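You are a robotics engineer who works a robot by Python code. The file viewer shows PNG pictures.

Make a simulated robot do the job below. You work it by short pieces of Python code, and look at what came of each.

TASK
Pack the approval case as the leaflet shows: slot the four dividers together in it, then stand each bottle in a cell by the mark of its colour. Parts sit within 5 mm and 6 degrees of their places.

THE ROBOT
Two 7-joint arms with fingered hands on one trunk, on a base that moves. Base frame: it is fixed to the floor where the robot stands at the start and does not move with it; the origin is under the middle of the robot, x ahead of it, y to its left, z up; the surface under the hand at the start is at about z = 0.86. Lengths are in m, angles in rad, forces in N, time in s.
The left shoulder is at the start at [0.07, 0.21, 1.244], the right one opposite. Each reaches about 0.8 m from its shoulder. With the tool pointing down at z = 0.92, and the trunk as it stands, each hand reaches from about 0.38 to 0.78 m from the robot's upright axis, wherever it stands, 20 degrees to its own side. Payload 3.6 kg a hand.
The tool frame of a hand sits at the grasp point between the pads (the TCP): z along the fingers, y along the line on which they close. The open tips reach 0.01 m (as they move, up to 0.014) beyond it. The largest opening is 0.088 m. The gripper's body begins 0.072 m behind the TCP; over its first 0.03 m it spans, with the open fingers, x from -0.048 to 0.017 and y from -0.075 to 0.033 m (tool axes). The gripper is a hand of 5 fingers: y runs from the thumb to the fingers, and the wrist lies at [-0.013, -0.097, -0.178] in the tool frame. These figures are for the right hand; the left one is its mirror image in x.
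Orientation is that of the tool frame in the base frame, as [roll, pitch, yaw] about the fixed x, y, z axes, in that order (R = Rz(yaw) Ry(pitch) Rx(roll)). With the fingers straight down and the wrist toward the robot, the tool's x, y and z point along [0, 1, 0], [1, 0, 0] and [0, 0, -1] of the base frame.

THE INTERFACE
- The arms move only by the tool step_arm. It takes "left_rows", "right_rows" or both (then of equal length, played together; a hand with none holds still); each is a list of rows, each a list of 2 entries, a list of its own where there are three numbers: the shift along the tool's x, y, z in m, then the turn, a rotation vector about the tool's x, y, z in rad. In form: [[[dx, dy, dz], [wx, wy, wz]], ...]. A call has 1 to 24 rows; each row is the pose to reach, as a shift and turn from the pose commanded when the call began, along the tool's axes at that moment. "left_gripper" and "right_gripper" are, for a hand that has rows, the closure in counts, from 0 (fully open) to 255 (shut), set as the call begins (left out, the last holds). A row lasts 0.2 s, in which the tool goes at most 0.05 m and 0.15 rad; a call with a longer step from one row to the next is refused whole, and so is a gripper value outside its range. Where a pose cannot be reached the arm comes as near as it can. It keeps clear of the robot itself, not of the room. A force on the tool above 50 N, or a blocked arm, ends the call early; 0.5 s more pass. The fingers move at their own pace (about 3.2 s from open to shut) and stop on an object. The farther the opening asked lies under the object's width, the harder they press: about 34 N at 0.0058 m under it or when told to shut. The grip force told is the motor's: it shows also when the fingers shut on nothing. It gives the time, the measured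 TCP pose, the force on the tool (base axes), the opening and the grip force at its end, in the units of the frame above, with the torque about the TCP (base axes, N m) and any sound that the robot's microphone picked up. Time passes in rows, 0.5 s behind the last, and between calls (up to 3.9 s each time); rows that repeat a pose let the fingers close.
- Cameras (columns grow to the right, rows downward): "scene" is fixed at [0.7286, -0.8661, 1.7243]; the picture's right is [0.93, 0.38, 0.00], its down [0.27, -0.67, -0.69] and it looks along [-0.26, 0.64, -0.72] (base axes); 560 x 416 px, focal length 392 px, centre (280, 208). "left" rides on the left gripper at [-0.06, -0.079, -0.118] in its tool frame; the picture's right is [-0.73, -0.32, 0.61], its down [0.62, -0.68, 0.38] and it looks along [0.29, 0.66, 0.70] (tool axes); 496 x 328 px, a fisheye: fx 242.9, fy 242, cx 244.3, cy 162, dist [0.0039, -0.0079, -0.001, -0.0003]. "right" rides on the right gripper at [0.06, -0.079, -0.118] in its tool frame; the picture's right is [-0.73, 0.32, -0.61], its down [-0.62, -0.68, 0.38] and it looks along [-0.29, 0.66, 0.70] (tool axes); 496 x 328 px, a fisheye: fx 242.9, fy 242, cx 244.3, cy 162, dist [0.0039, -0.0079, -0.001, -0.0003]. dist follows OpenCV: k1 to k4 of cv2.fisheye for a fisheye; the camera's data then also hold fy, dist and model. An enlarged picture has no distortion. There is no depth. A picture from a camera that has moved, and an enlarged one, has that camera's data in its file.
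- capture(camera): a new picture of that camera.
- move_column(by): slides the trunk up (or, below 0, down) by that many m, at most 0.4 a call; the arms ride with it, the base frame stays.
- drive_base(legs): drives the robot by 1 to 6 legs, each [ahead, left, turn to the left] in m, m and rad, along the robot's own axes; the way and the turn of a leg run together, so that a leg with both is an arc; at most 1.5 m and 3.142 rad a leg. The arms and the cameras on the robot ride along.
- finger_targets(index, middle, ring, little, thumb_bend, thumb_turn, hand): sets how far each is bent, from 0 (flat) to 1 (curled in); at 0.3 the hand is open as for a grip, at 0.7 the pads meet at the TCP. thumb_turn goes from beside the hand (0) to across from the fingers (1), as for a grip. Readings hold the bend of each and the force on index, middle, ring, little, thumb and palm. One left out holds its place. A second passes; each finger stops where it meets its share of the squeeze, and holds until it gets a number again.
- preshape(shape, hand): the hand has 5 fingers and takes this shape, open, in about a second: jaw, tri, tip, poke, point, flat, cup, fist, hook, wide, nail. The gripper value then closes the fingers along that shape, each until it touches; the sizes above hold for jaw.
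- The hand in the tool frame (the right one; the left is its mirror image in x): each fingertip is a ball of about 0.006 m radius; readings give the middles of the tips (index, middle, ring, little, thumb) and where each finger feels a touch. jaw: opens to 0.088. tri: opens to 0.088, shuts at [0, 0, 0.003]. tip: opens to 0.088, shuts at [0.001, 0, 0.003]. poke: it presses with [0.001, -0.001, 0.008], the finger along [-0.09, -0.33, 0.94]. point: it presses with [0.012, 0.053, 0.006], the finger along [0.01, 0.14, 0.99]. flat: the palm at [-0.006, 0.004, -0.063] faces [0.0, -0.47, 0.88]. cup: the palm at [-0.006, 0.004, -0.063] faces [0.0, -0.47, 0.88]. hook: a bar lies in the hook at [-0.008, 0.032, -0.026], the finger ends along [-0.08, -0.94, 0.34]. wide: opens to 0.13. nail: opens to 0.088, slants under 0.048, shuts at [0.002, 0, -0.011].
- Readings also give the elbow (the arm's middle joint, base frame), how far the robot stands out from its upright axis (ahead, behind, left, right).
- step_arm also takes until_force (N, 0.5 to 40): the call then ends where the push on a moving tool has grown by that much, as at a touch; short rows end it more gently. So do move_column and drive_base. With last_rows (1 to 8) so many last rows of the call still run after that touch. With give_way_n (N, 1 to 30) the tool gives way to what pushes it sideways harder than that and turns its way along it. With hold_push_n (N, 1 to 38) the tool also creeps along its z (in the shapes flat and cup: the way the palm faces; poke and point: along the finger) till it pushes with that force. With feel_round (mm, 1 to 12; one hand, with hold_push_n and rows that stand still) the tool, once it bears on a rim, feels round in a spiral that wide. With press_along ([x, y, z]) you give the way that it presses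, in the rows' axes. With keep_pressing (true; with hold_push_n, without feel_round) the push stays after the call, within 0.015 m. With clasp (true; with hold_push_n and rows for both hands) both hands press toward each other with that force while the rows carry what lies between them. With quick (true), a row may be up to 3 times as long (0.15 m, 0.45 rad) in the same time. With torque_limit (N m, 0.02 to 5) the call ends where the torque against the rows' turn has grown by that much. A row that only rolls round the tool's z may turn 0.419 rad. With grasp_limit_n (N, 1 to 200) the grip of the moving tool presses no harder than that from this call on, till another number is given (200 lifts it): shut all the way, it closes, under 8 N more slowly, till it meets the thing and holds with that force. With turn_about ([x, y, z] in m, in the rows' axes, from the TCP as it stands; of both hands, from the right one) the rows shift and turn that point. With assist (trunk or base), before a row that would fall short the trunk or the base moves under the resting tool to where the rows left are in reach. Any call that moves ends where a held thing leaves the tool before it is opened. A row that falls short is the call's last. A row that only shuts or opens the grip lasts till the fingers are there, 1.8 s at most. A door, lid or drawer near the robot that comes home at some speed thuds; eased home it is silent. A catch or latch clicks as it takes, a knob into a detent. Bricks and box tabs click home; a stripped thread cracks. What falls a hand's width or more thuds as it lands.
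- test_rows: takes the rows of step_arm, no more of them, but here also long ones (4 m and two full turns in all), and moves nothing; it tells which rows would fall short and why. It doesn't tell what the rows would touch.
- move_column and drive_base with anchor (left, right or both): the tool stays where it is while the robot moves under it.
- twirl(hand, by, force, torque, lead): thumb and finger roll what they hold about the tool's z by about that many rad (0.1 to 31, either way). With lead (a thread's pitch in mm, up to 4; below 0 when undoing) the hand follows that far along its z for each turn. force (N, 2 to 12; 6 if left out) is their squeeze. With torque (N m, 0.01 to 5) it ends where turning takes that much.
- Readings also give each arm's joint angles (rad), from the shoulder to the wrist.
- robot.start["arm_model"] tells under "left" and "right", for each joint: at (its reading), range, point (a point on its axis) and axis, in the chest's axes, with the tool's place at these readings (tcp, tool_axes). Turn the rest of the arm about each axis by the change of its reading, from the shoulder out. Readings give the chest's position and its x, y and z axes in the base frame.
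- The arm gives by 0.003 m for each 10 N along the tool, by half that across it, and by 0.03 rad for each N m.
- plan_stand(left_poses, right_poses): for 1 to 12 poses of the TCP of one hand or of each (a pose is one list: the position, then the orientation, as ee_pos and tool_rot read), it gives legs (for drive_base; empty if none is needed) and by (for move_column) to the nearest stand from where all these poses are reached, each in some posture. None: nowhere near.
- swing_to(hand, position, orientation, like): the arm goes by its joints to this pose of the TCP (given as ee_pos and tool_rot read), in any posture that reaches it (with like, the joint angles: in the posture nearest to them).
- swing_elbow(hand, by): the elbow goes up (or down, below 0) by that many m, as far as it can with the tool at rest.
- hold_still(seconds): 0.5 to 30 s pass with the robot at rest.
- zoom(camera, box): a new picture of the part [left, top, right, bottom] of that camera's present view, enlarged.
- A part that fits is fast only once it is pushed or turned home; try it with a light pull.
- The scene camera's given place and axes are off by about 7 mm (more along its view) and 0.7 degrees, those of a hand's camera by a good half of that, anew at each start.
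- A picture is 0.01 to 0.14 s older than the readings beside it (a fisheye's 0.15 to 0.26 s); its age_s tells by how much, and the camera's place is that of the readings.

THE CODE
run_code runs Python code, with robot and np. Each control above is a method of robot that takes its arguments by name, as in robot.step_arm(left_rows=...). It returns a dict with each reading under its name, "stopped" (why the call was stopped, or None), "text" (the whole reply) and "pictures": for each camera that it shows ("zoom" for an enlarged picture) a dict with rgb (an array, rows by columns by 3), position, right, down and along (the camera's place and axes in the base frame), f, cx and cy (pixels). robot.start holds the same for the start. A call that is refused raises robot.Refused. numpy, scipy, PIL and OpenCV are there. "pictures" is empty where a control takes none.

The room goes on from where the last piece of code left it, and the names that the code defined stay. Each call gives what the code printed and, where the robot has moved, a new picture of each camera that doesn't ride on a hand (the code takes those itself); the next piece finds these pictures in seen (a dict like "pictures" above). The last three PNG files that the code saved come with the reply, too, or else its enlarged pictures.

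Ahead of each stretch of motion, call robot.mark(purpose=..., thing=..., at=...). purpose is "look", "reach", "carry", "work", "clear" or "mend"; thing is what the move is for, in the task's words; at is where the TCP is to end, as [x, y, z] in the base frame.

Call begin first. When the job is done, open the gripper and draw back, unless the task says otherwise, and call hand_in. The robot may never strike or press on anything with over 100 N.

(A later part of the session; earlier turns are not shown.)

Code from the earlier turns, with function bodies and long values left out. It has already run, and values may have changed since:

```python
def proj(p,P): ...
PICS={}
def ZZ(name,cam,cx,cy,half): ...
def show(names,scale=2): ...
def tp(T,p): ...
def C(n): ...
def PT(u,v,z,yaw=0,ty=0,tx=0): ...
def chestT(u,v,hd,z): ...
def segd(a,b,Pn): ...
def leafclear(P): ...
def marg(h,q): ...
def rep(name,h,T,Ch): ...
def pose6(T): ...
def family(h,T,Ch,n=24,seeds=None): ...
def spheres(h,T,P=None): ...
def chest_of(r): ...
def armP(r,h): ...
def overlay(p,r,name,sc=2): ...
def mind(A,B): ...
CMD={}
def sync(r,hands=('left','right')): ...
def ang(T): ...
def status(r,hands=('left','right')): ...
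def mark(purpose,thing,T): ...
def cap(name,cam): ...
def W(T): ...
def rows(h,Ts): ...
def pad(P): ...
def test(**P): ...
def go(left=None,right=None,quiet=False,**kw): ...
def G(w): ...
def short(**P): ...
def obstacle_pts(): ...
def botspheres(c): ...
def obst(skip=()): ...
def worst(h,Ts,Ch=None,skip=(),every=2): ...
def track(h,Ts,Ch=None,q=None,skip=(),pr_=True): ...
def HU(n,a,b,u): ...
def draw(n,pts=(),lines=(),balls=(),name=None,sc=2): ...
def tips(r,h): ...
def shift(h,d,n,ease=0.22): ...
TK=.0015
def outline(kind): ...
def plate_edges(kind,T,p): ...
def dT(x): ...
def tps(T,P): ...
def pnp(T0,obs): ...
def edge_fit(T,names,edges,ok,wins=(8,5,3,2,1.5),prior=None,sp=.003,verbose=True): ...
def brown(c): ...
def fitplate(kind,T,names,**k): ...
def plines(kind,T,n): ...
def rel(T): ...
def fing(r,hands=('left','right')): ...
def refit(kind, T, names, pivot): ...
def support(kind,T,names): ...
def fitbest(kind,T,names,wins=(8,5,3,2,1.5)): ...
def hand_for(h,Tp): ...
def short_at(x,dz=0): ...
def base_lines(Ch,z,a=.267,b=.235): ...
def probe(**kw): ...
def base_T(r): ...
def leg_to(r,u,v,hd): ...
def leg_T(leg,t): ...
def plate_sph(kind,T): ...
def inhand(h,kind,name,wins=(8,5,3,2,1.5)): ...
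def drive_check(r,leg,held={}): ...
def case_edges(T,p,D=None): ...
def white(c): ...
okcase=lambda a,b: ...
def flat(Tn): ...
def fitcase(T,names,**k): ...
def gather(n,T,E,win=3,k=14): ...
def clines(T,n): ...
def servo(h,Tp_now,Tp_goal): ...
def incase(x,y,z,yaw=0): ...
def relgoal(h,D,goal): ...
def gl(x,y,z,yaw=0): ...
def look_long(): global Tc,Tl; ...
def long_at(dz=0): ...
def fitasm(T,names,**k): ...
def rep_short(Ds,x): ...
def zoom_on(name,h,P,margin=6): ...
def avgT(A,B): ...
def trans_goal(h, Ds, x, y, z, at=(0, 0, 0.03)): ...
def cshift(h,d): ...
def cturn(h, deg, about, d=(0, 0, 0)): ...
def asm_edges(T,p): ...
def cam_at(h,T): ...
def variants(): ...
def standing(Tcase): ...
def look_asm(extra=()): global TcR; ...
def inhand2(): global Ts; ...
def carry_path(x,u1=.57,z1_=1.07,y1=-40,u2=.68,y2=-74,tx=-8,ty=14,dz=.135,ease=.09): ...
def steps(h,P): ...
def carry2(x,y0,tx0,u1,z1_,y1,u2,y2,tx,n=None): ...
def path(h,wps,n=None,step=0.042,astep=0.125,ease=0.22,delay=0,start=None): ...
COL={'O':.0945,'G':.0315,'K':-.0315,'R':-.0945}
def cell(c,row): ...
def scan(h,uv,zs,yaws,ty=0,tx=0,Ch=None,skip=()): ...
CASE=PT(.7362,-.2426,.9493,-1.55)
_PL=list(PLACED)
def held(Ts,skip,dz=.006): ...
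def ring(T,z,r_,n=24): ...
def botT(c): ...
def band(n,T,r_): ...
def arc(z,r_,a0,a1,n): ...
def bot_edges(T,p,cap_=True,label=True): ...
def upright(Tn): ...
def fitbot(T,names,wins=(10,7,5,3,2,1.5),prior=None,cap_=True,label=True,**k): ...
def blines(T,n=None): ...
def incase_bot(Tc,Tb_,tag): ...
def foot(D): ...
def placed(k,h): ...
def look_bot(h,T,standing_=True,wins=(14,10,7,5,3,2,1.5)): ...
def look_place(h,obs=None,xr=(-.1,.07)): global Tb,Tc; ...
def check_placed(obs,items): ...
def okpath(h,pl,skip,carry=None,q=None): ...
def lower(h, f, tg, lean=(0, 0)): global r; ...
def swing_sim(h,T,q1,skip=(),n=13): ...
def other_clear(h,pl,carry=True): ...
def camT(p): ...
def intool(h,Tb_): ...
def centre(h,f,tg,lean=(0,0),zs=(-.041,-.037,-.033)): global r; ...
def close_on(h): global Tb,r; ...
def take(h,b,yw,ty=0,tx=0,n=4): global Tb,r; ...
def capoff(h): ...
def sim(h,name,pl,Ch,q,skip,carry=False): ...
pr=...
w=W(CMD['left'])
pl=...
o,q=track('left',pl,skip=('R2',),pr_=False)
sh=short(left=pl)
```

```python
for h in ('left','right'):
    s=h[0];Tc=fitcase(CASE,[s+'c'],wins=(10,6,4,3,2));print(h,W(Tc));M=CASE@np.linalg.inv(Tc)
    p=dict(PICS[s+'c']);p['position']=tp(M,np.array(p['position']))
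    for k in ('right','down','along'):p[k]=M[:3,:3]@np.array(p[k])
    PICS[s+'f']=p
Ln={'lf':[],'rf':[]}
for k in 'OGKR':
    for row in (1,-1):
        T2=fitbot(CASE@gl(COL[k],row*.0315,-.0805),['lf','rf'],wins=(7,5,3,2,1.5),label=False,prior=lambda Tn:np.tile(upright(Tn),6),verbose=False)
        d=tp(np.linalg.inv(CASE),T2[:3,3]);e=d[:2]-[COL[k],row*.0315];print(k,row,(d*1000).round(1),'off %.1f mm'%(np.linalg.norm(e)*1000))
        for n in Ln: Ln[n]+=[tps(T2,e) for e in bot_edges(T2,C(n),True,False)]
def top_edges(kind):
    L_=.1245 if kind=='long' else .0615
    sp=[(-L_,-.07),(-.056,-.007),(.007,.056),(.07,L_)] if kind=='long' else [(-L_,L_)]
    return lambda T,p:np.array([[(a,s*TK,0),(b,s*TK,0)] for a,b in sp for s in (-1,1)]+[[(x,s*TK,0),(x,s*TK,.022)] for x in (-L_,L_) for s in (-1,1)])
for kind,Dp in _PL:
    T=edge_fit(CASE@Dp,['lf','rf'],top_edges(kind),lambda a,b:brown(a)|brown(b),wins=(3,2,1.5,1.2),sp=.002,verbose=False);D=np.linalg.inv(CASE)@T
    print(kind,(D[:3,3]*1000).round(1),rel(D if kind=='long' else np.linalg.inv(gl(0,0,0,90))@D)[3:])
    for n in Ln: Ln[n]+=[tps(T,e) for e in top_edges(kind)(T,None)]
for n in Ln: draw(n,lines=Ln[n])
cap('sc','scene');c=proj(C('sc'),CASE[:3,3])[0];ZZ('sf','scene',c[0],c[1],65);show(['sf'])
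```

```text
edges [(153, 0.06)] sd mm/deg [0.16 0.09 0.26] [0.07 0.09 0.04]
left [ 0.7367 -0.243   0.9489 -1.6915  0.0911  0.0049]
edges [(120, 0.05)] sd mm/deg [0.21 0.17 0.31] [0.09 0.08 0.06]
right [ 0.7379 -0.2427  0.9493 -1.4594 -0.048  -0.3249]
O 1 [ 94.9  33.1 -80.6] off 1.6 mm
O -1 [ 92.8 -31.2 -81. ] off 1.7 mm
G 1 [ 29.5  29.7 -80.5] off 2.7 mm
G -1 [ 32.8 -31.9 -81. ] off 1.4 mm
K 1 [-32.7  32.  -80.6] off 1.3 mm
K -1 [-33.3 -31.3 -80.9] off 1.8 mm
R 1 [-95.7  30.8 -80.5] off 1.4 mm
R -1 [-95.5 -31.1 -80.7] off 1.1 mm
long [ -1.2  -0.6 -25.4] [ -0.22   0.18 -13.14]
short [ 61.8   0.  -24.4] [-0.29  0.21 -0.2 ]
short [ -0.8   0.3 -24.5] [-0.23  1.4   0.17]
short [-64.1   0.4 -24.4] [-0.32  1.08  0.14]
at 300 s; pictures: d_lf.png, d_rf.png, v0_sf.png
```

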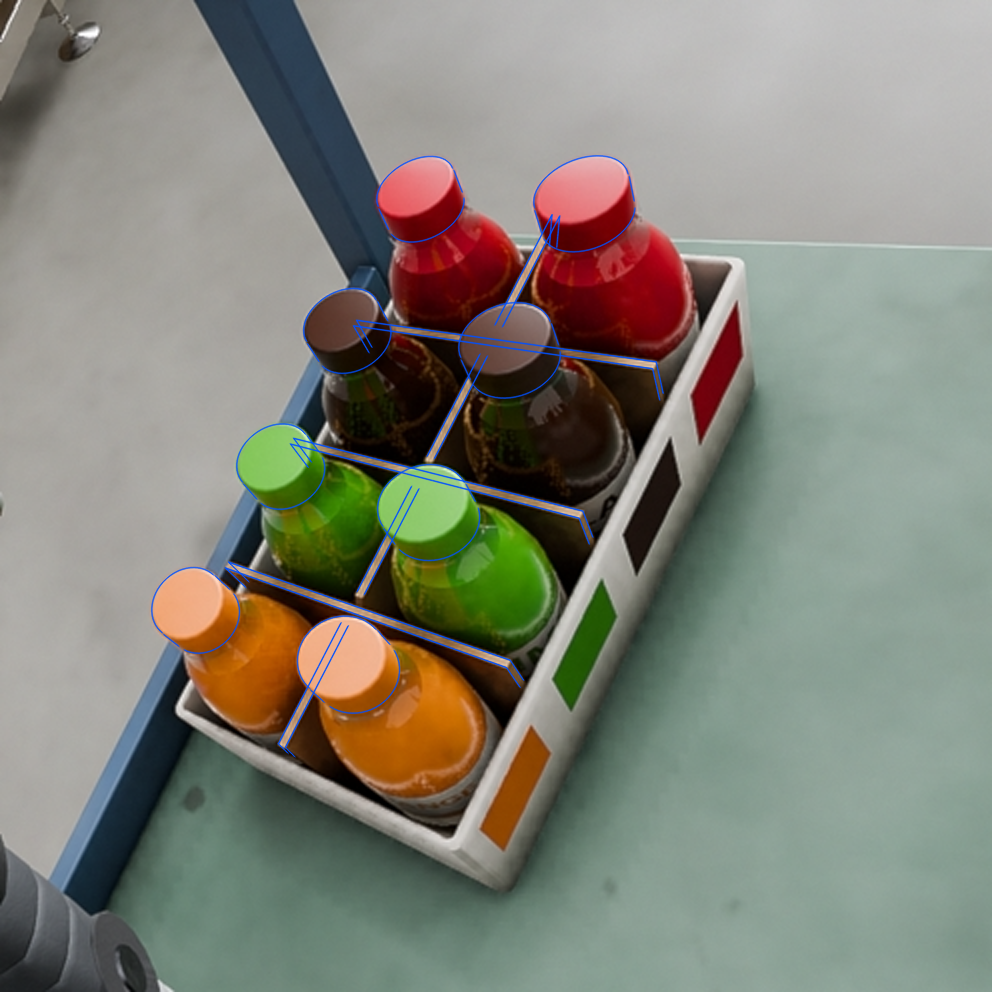

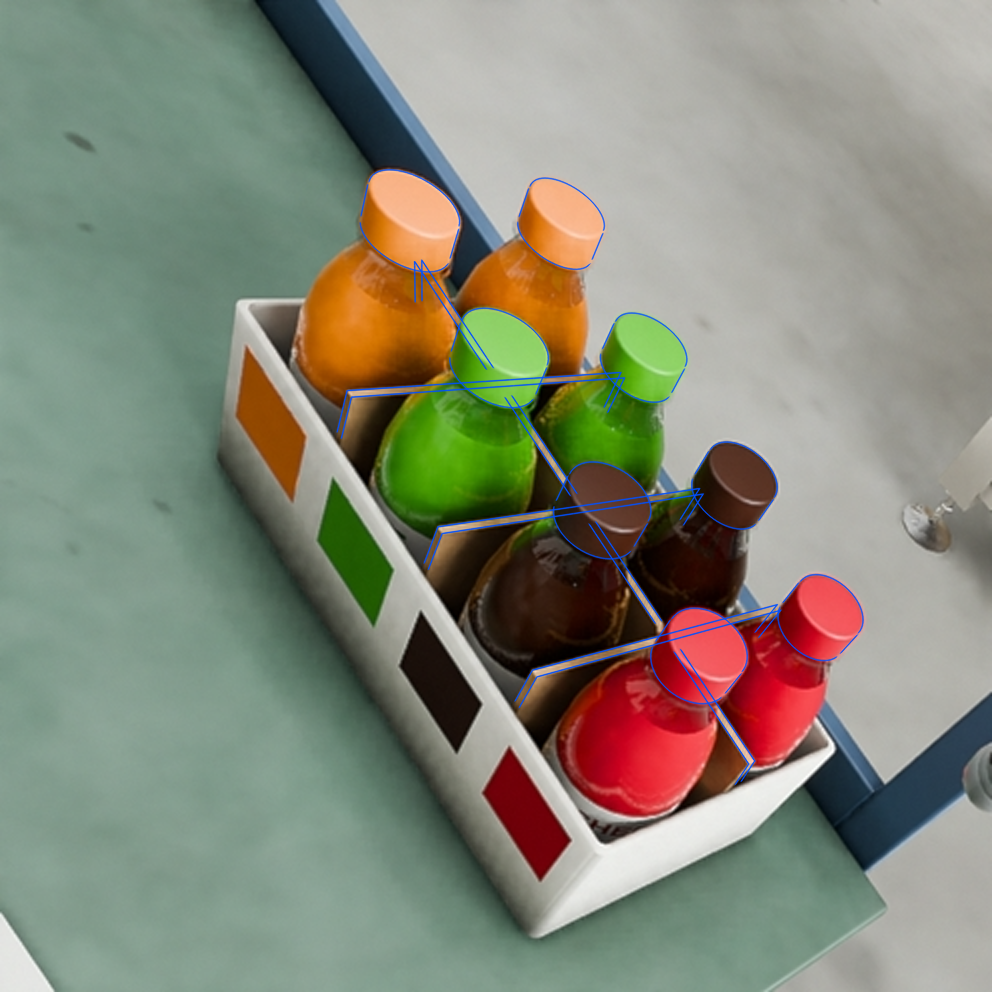

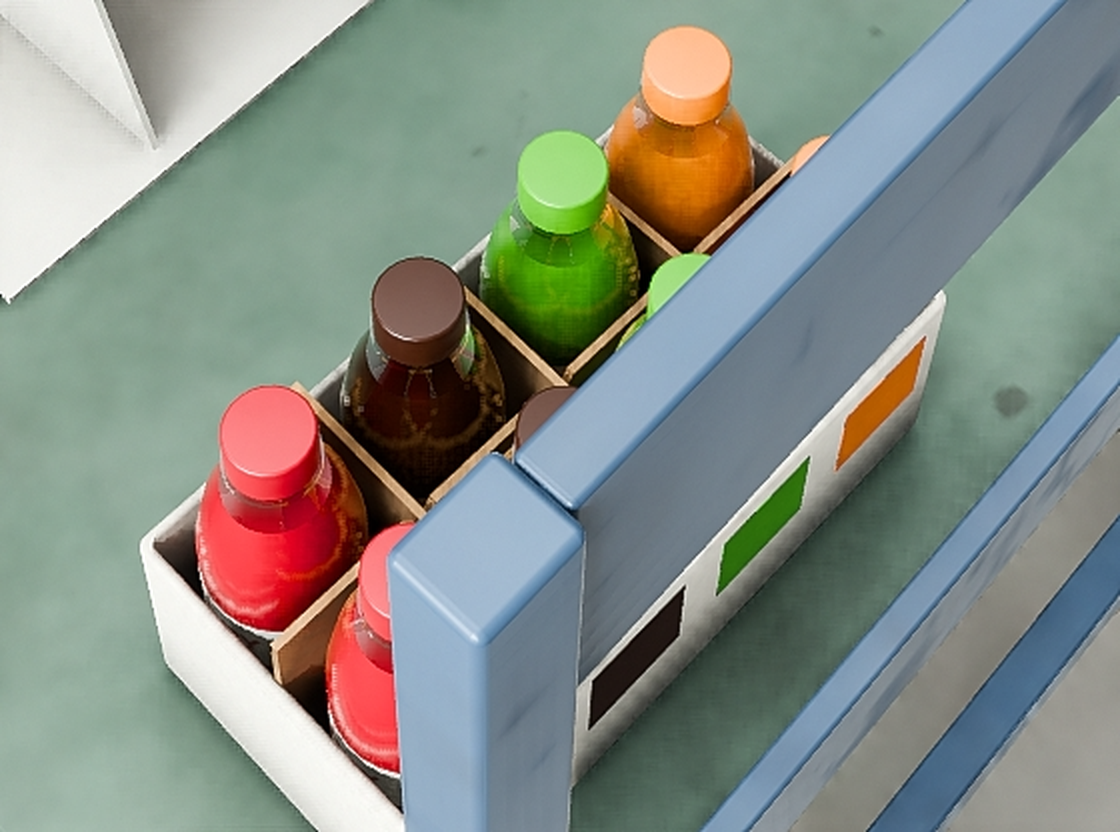

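Request:
hand_in()

```text
Handed in.
```

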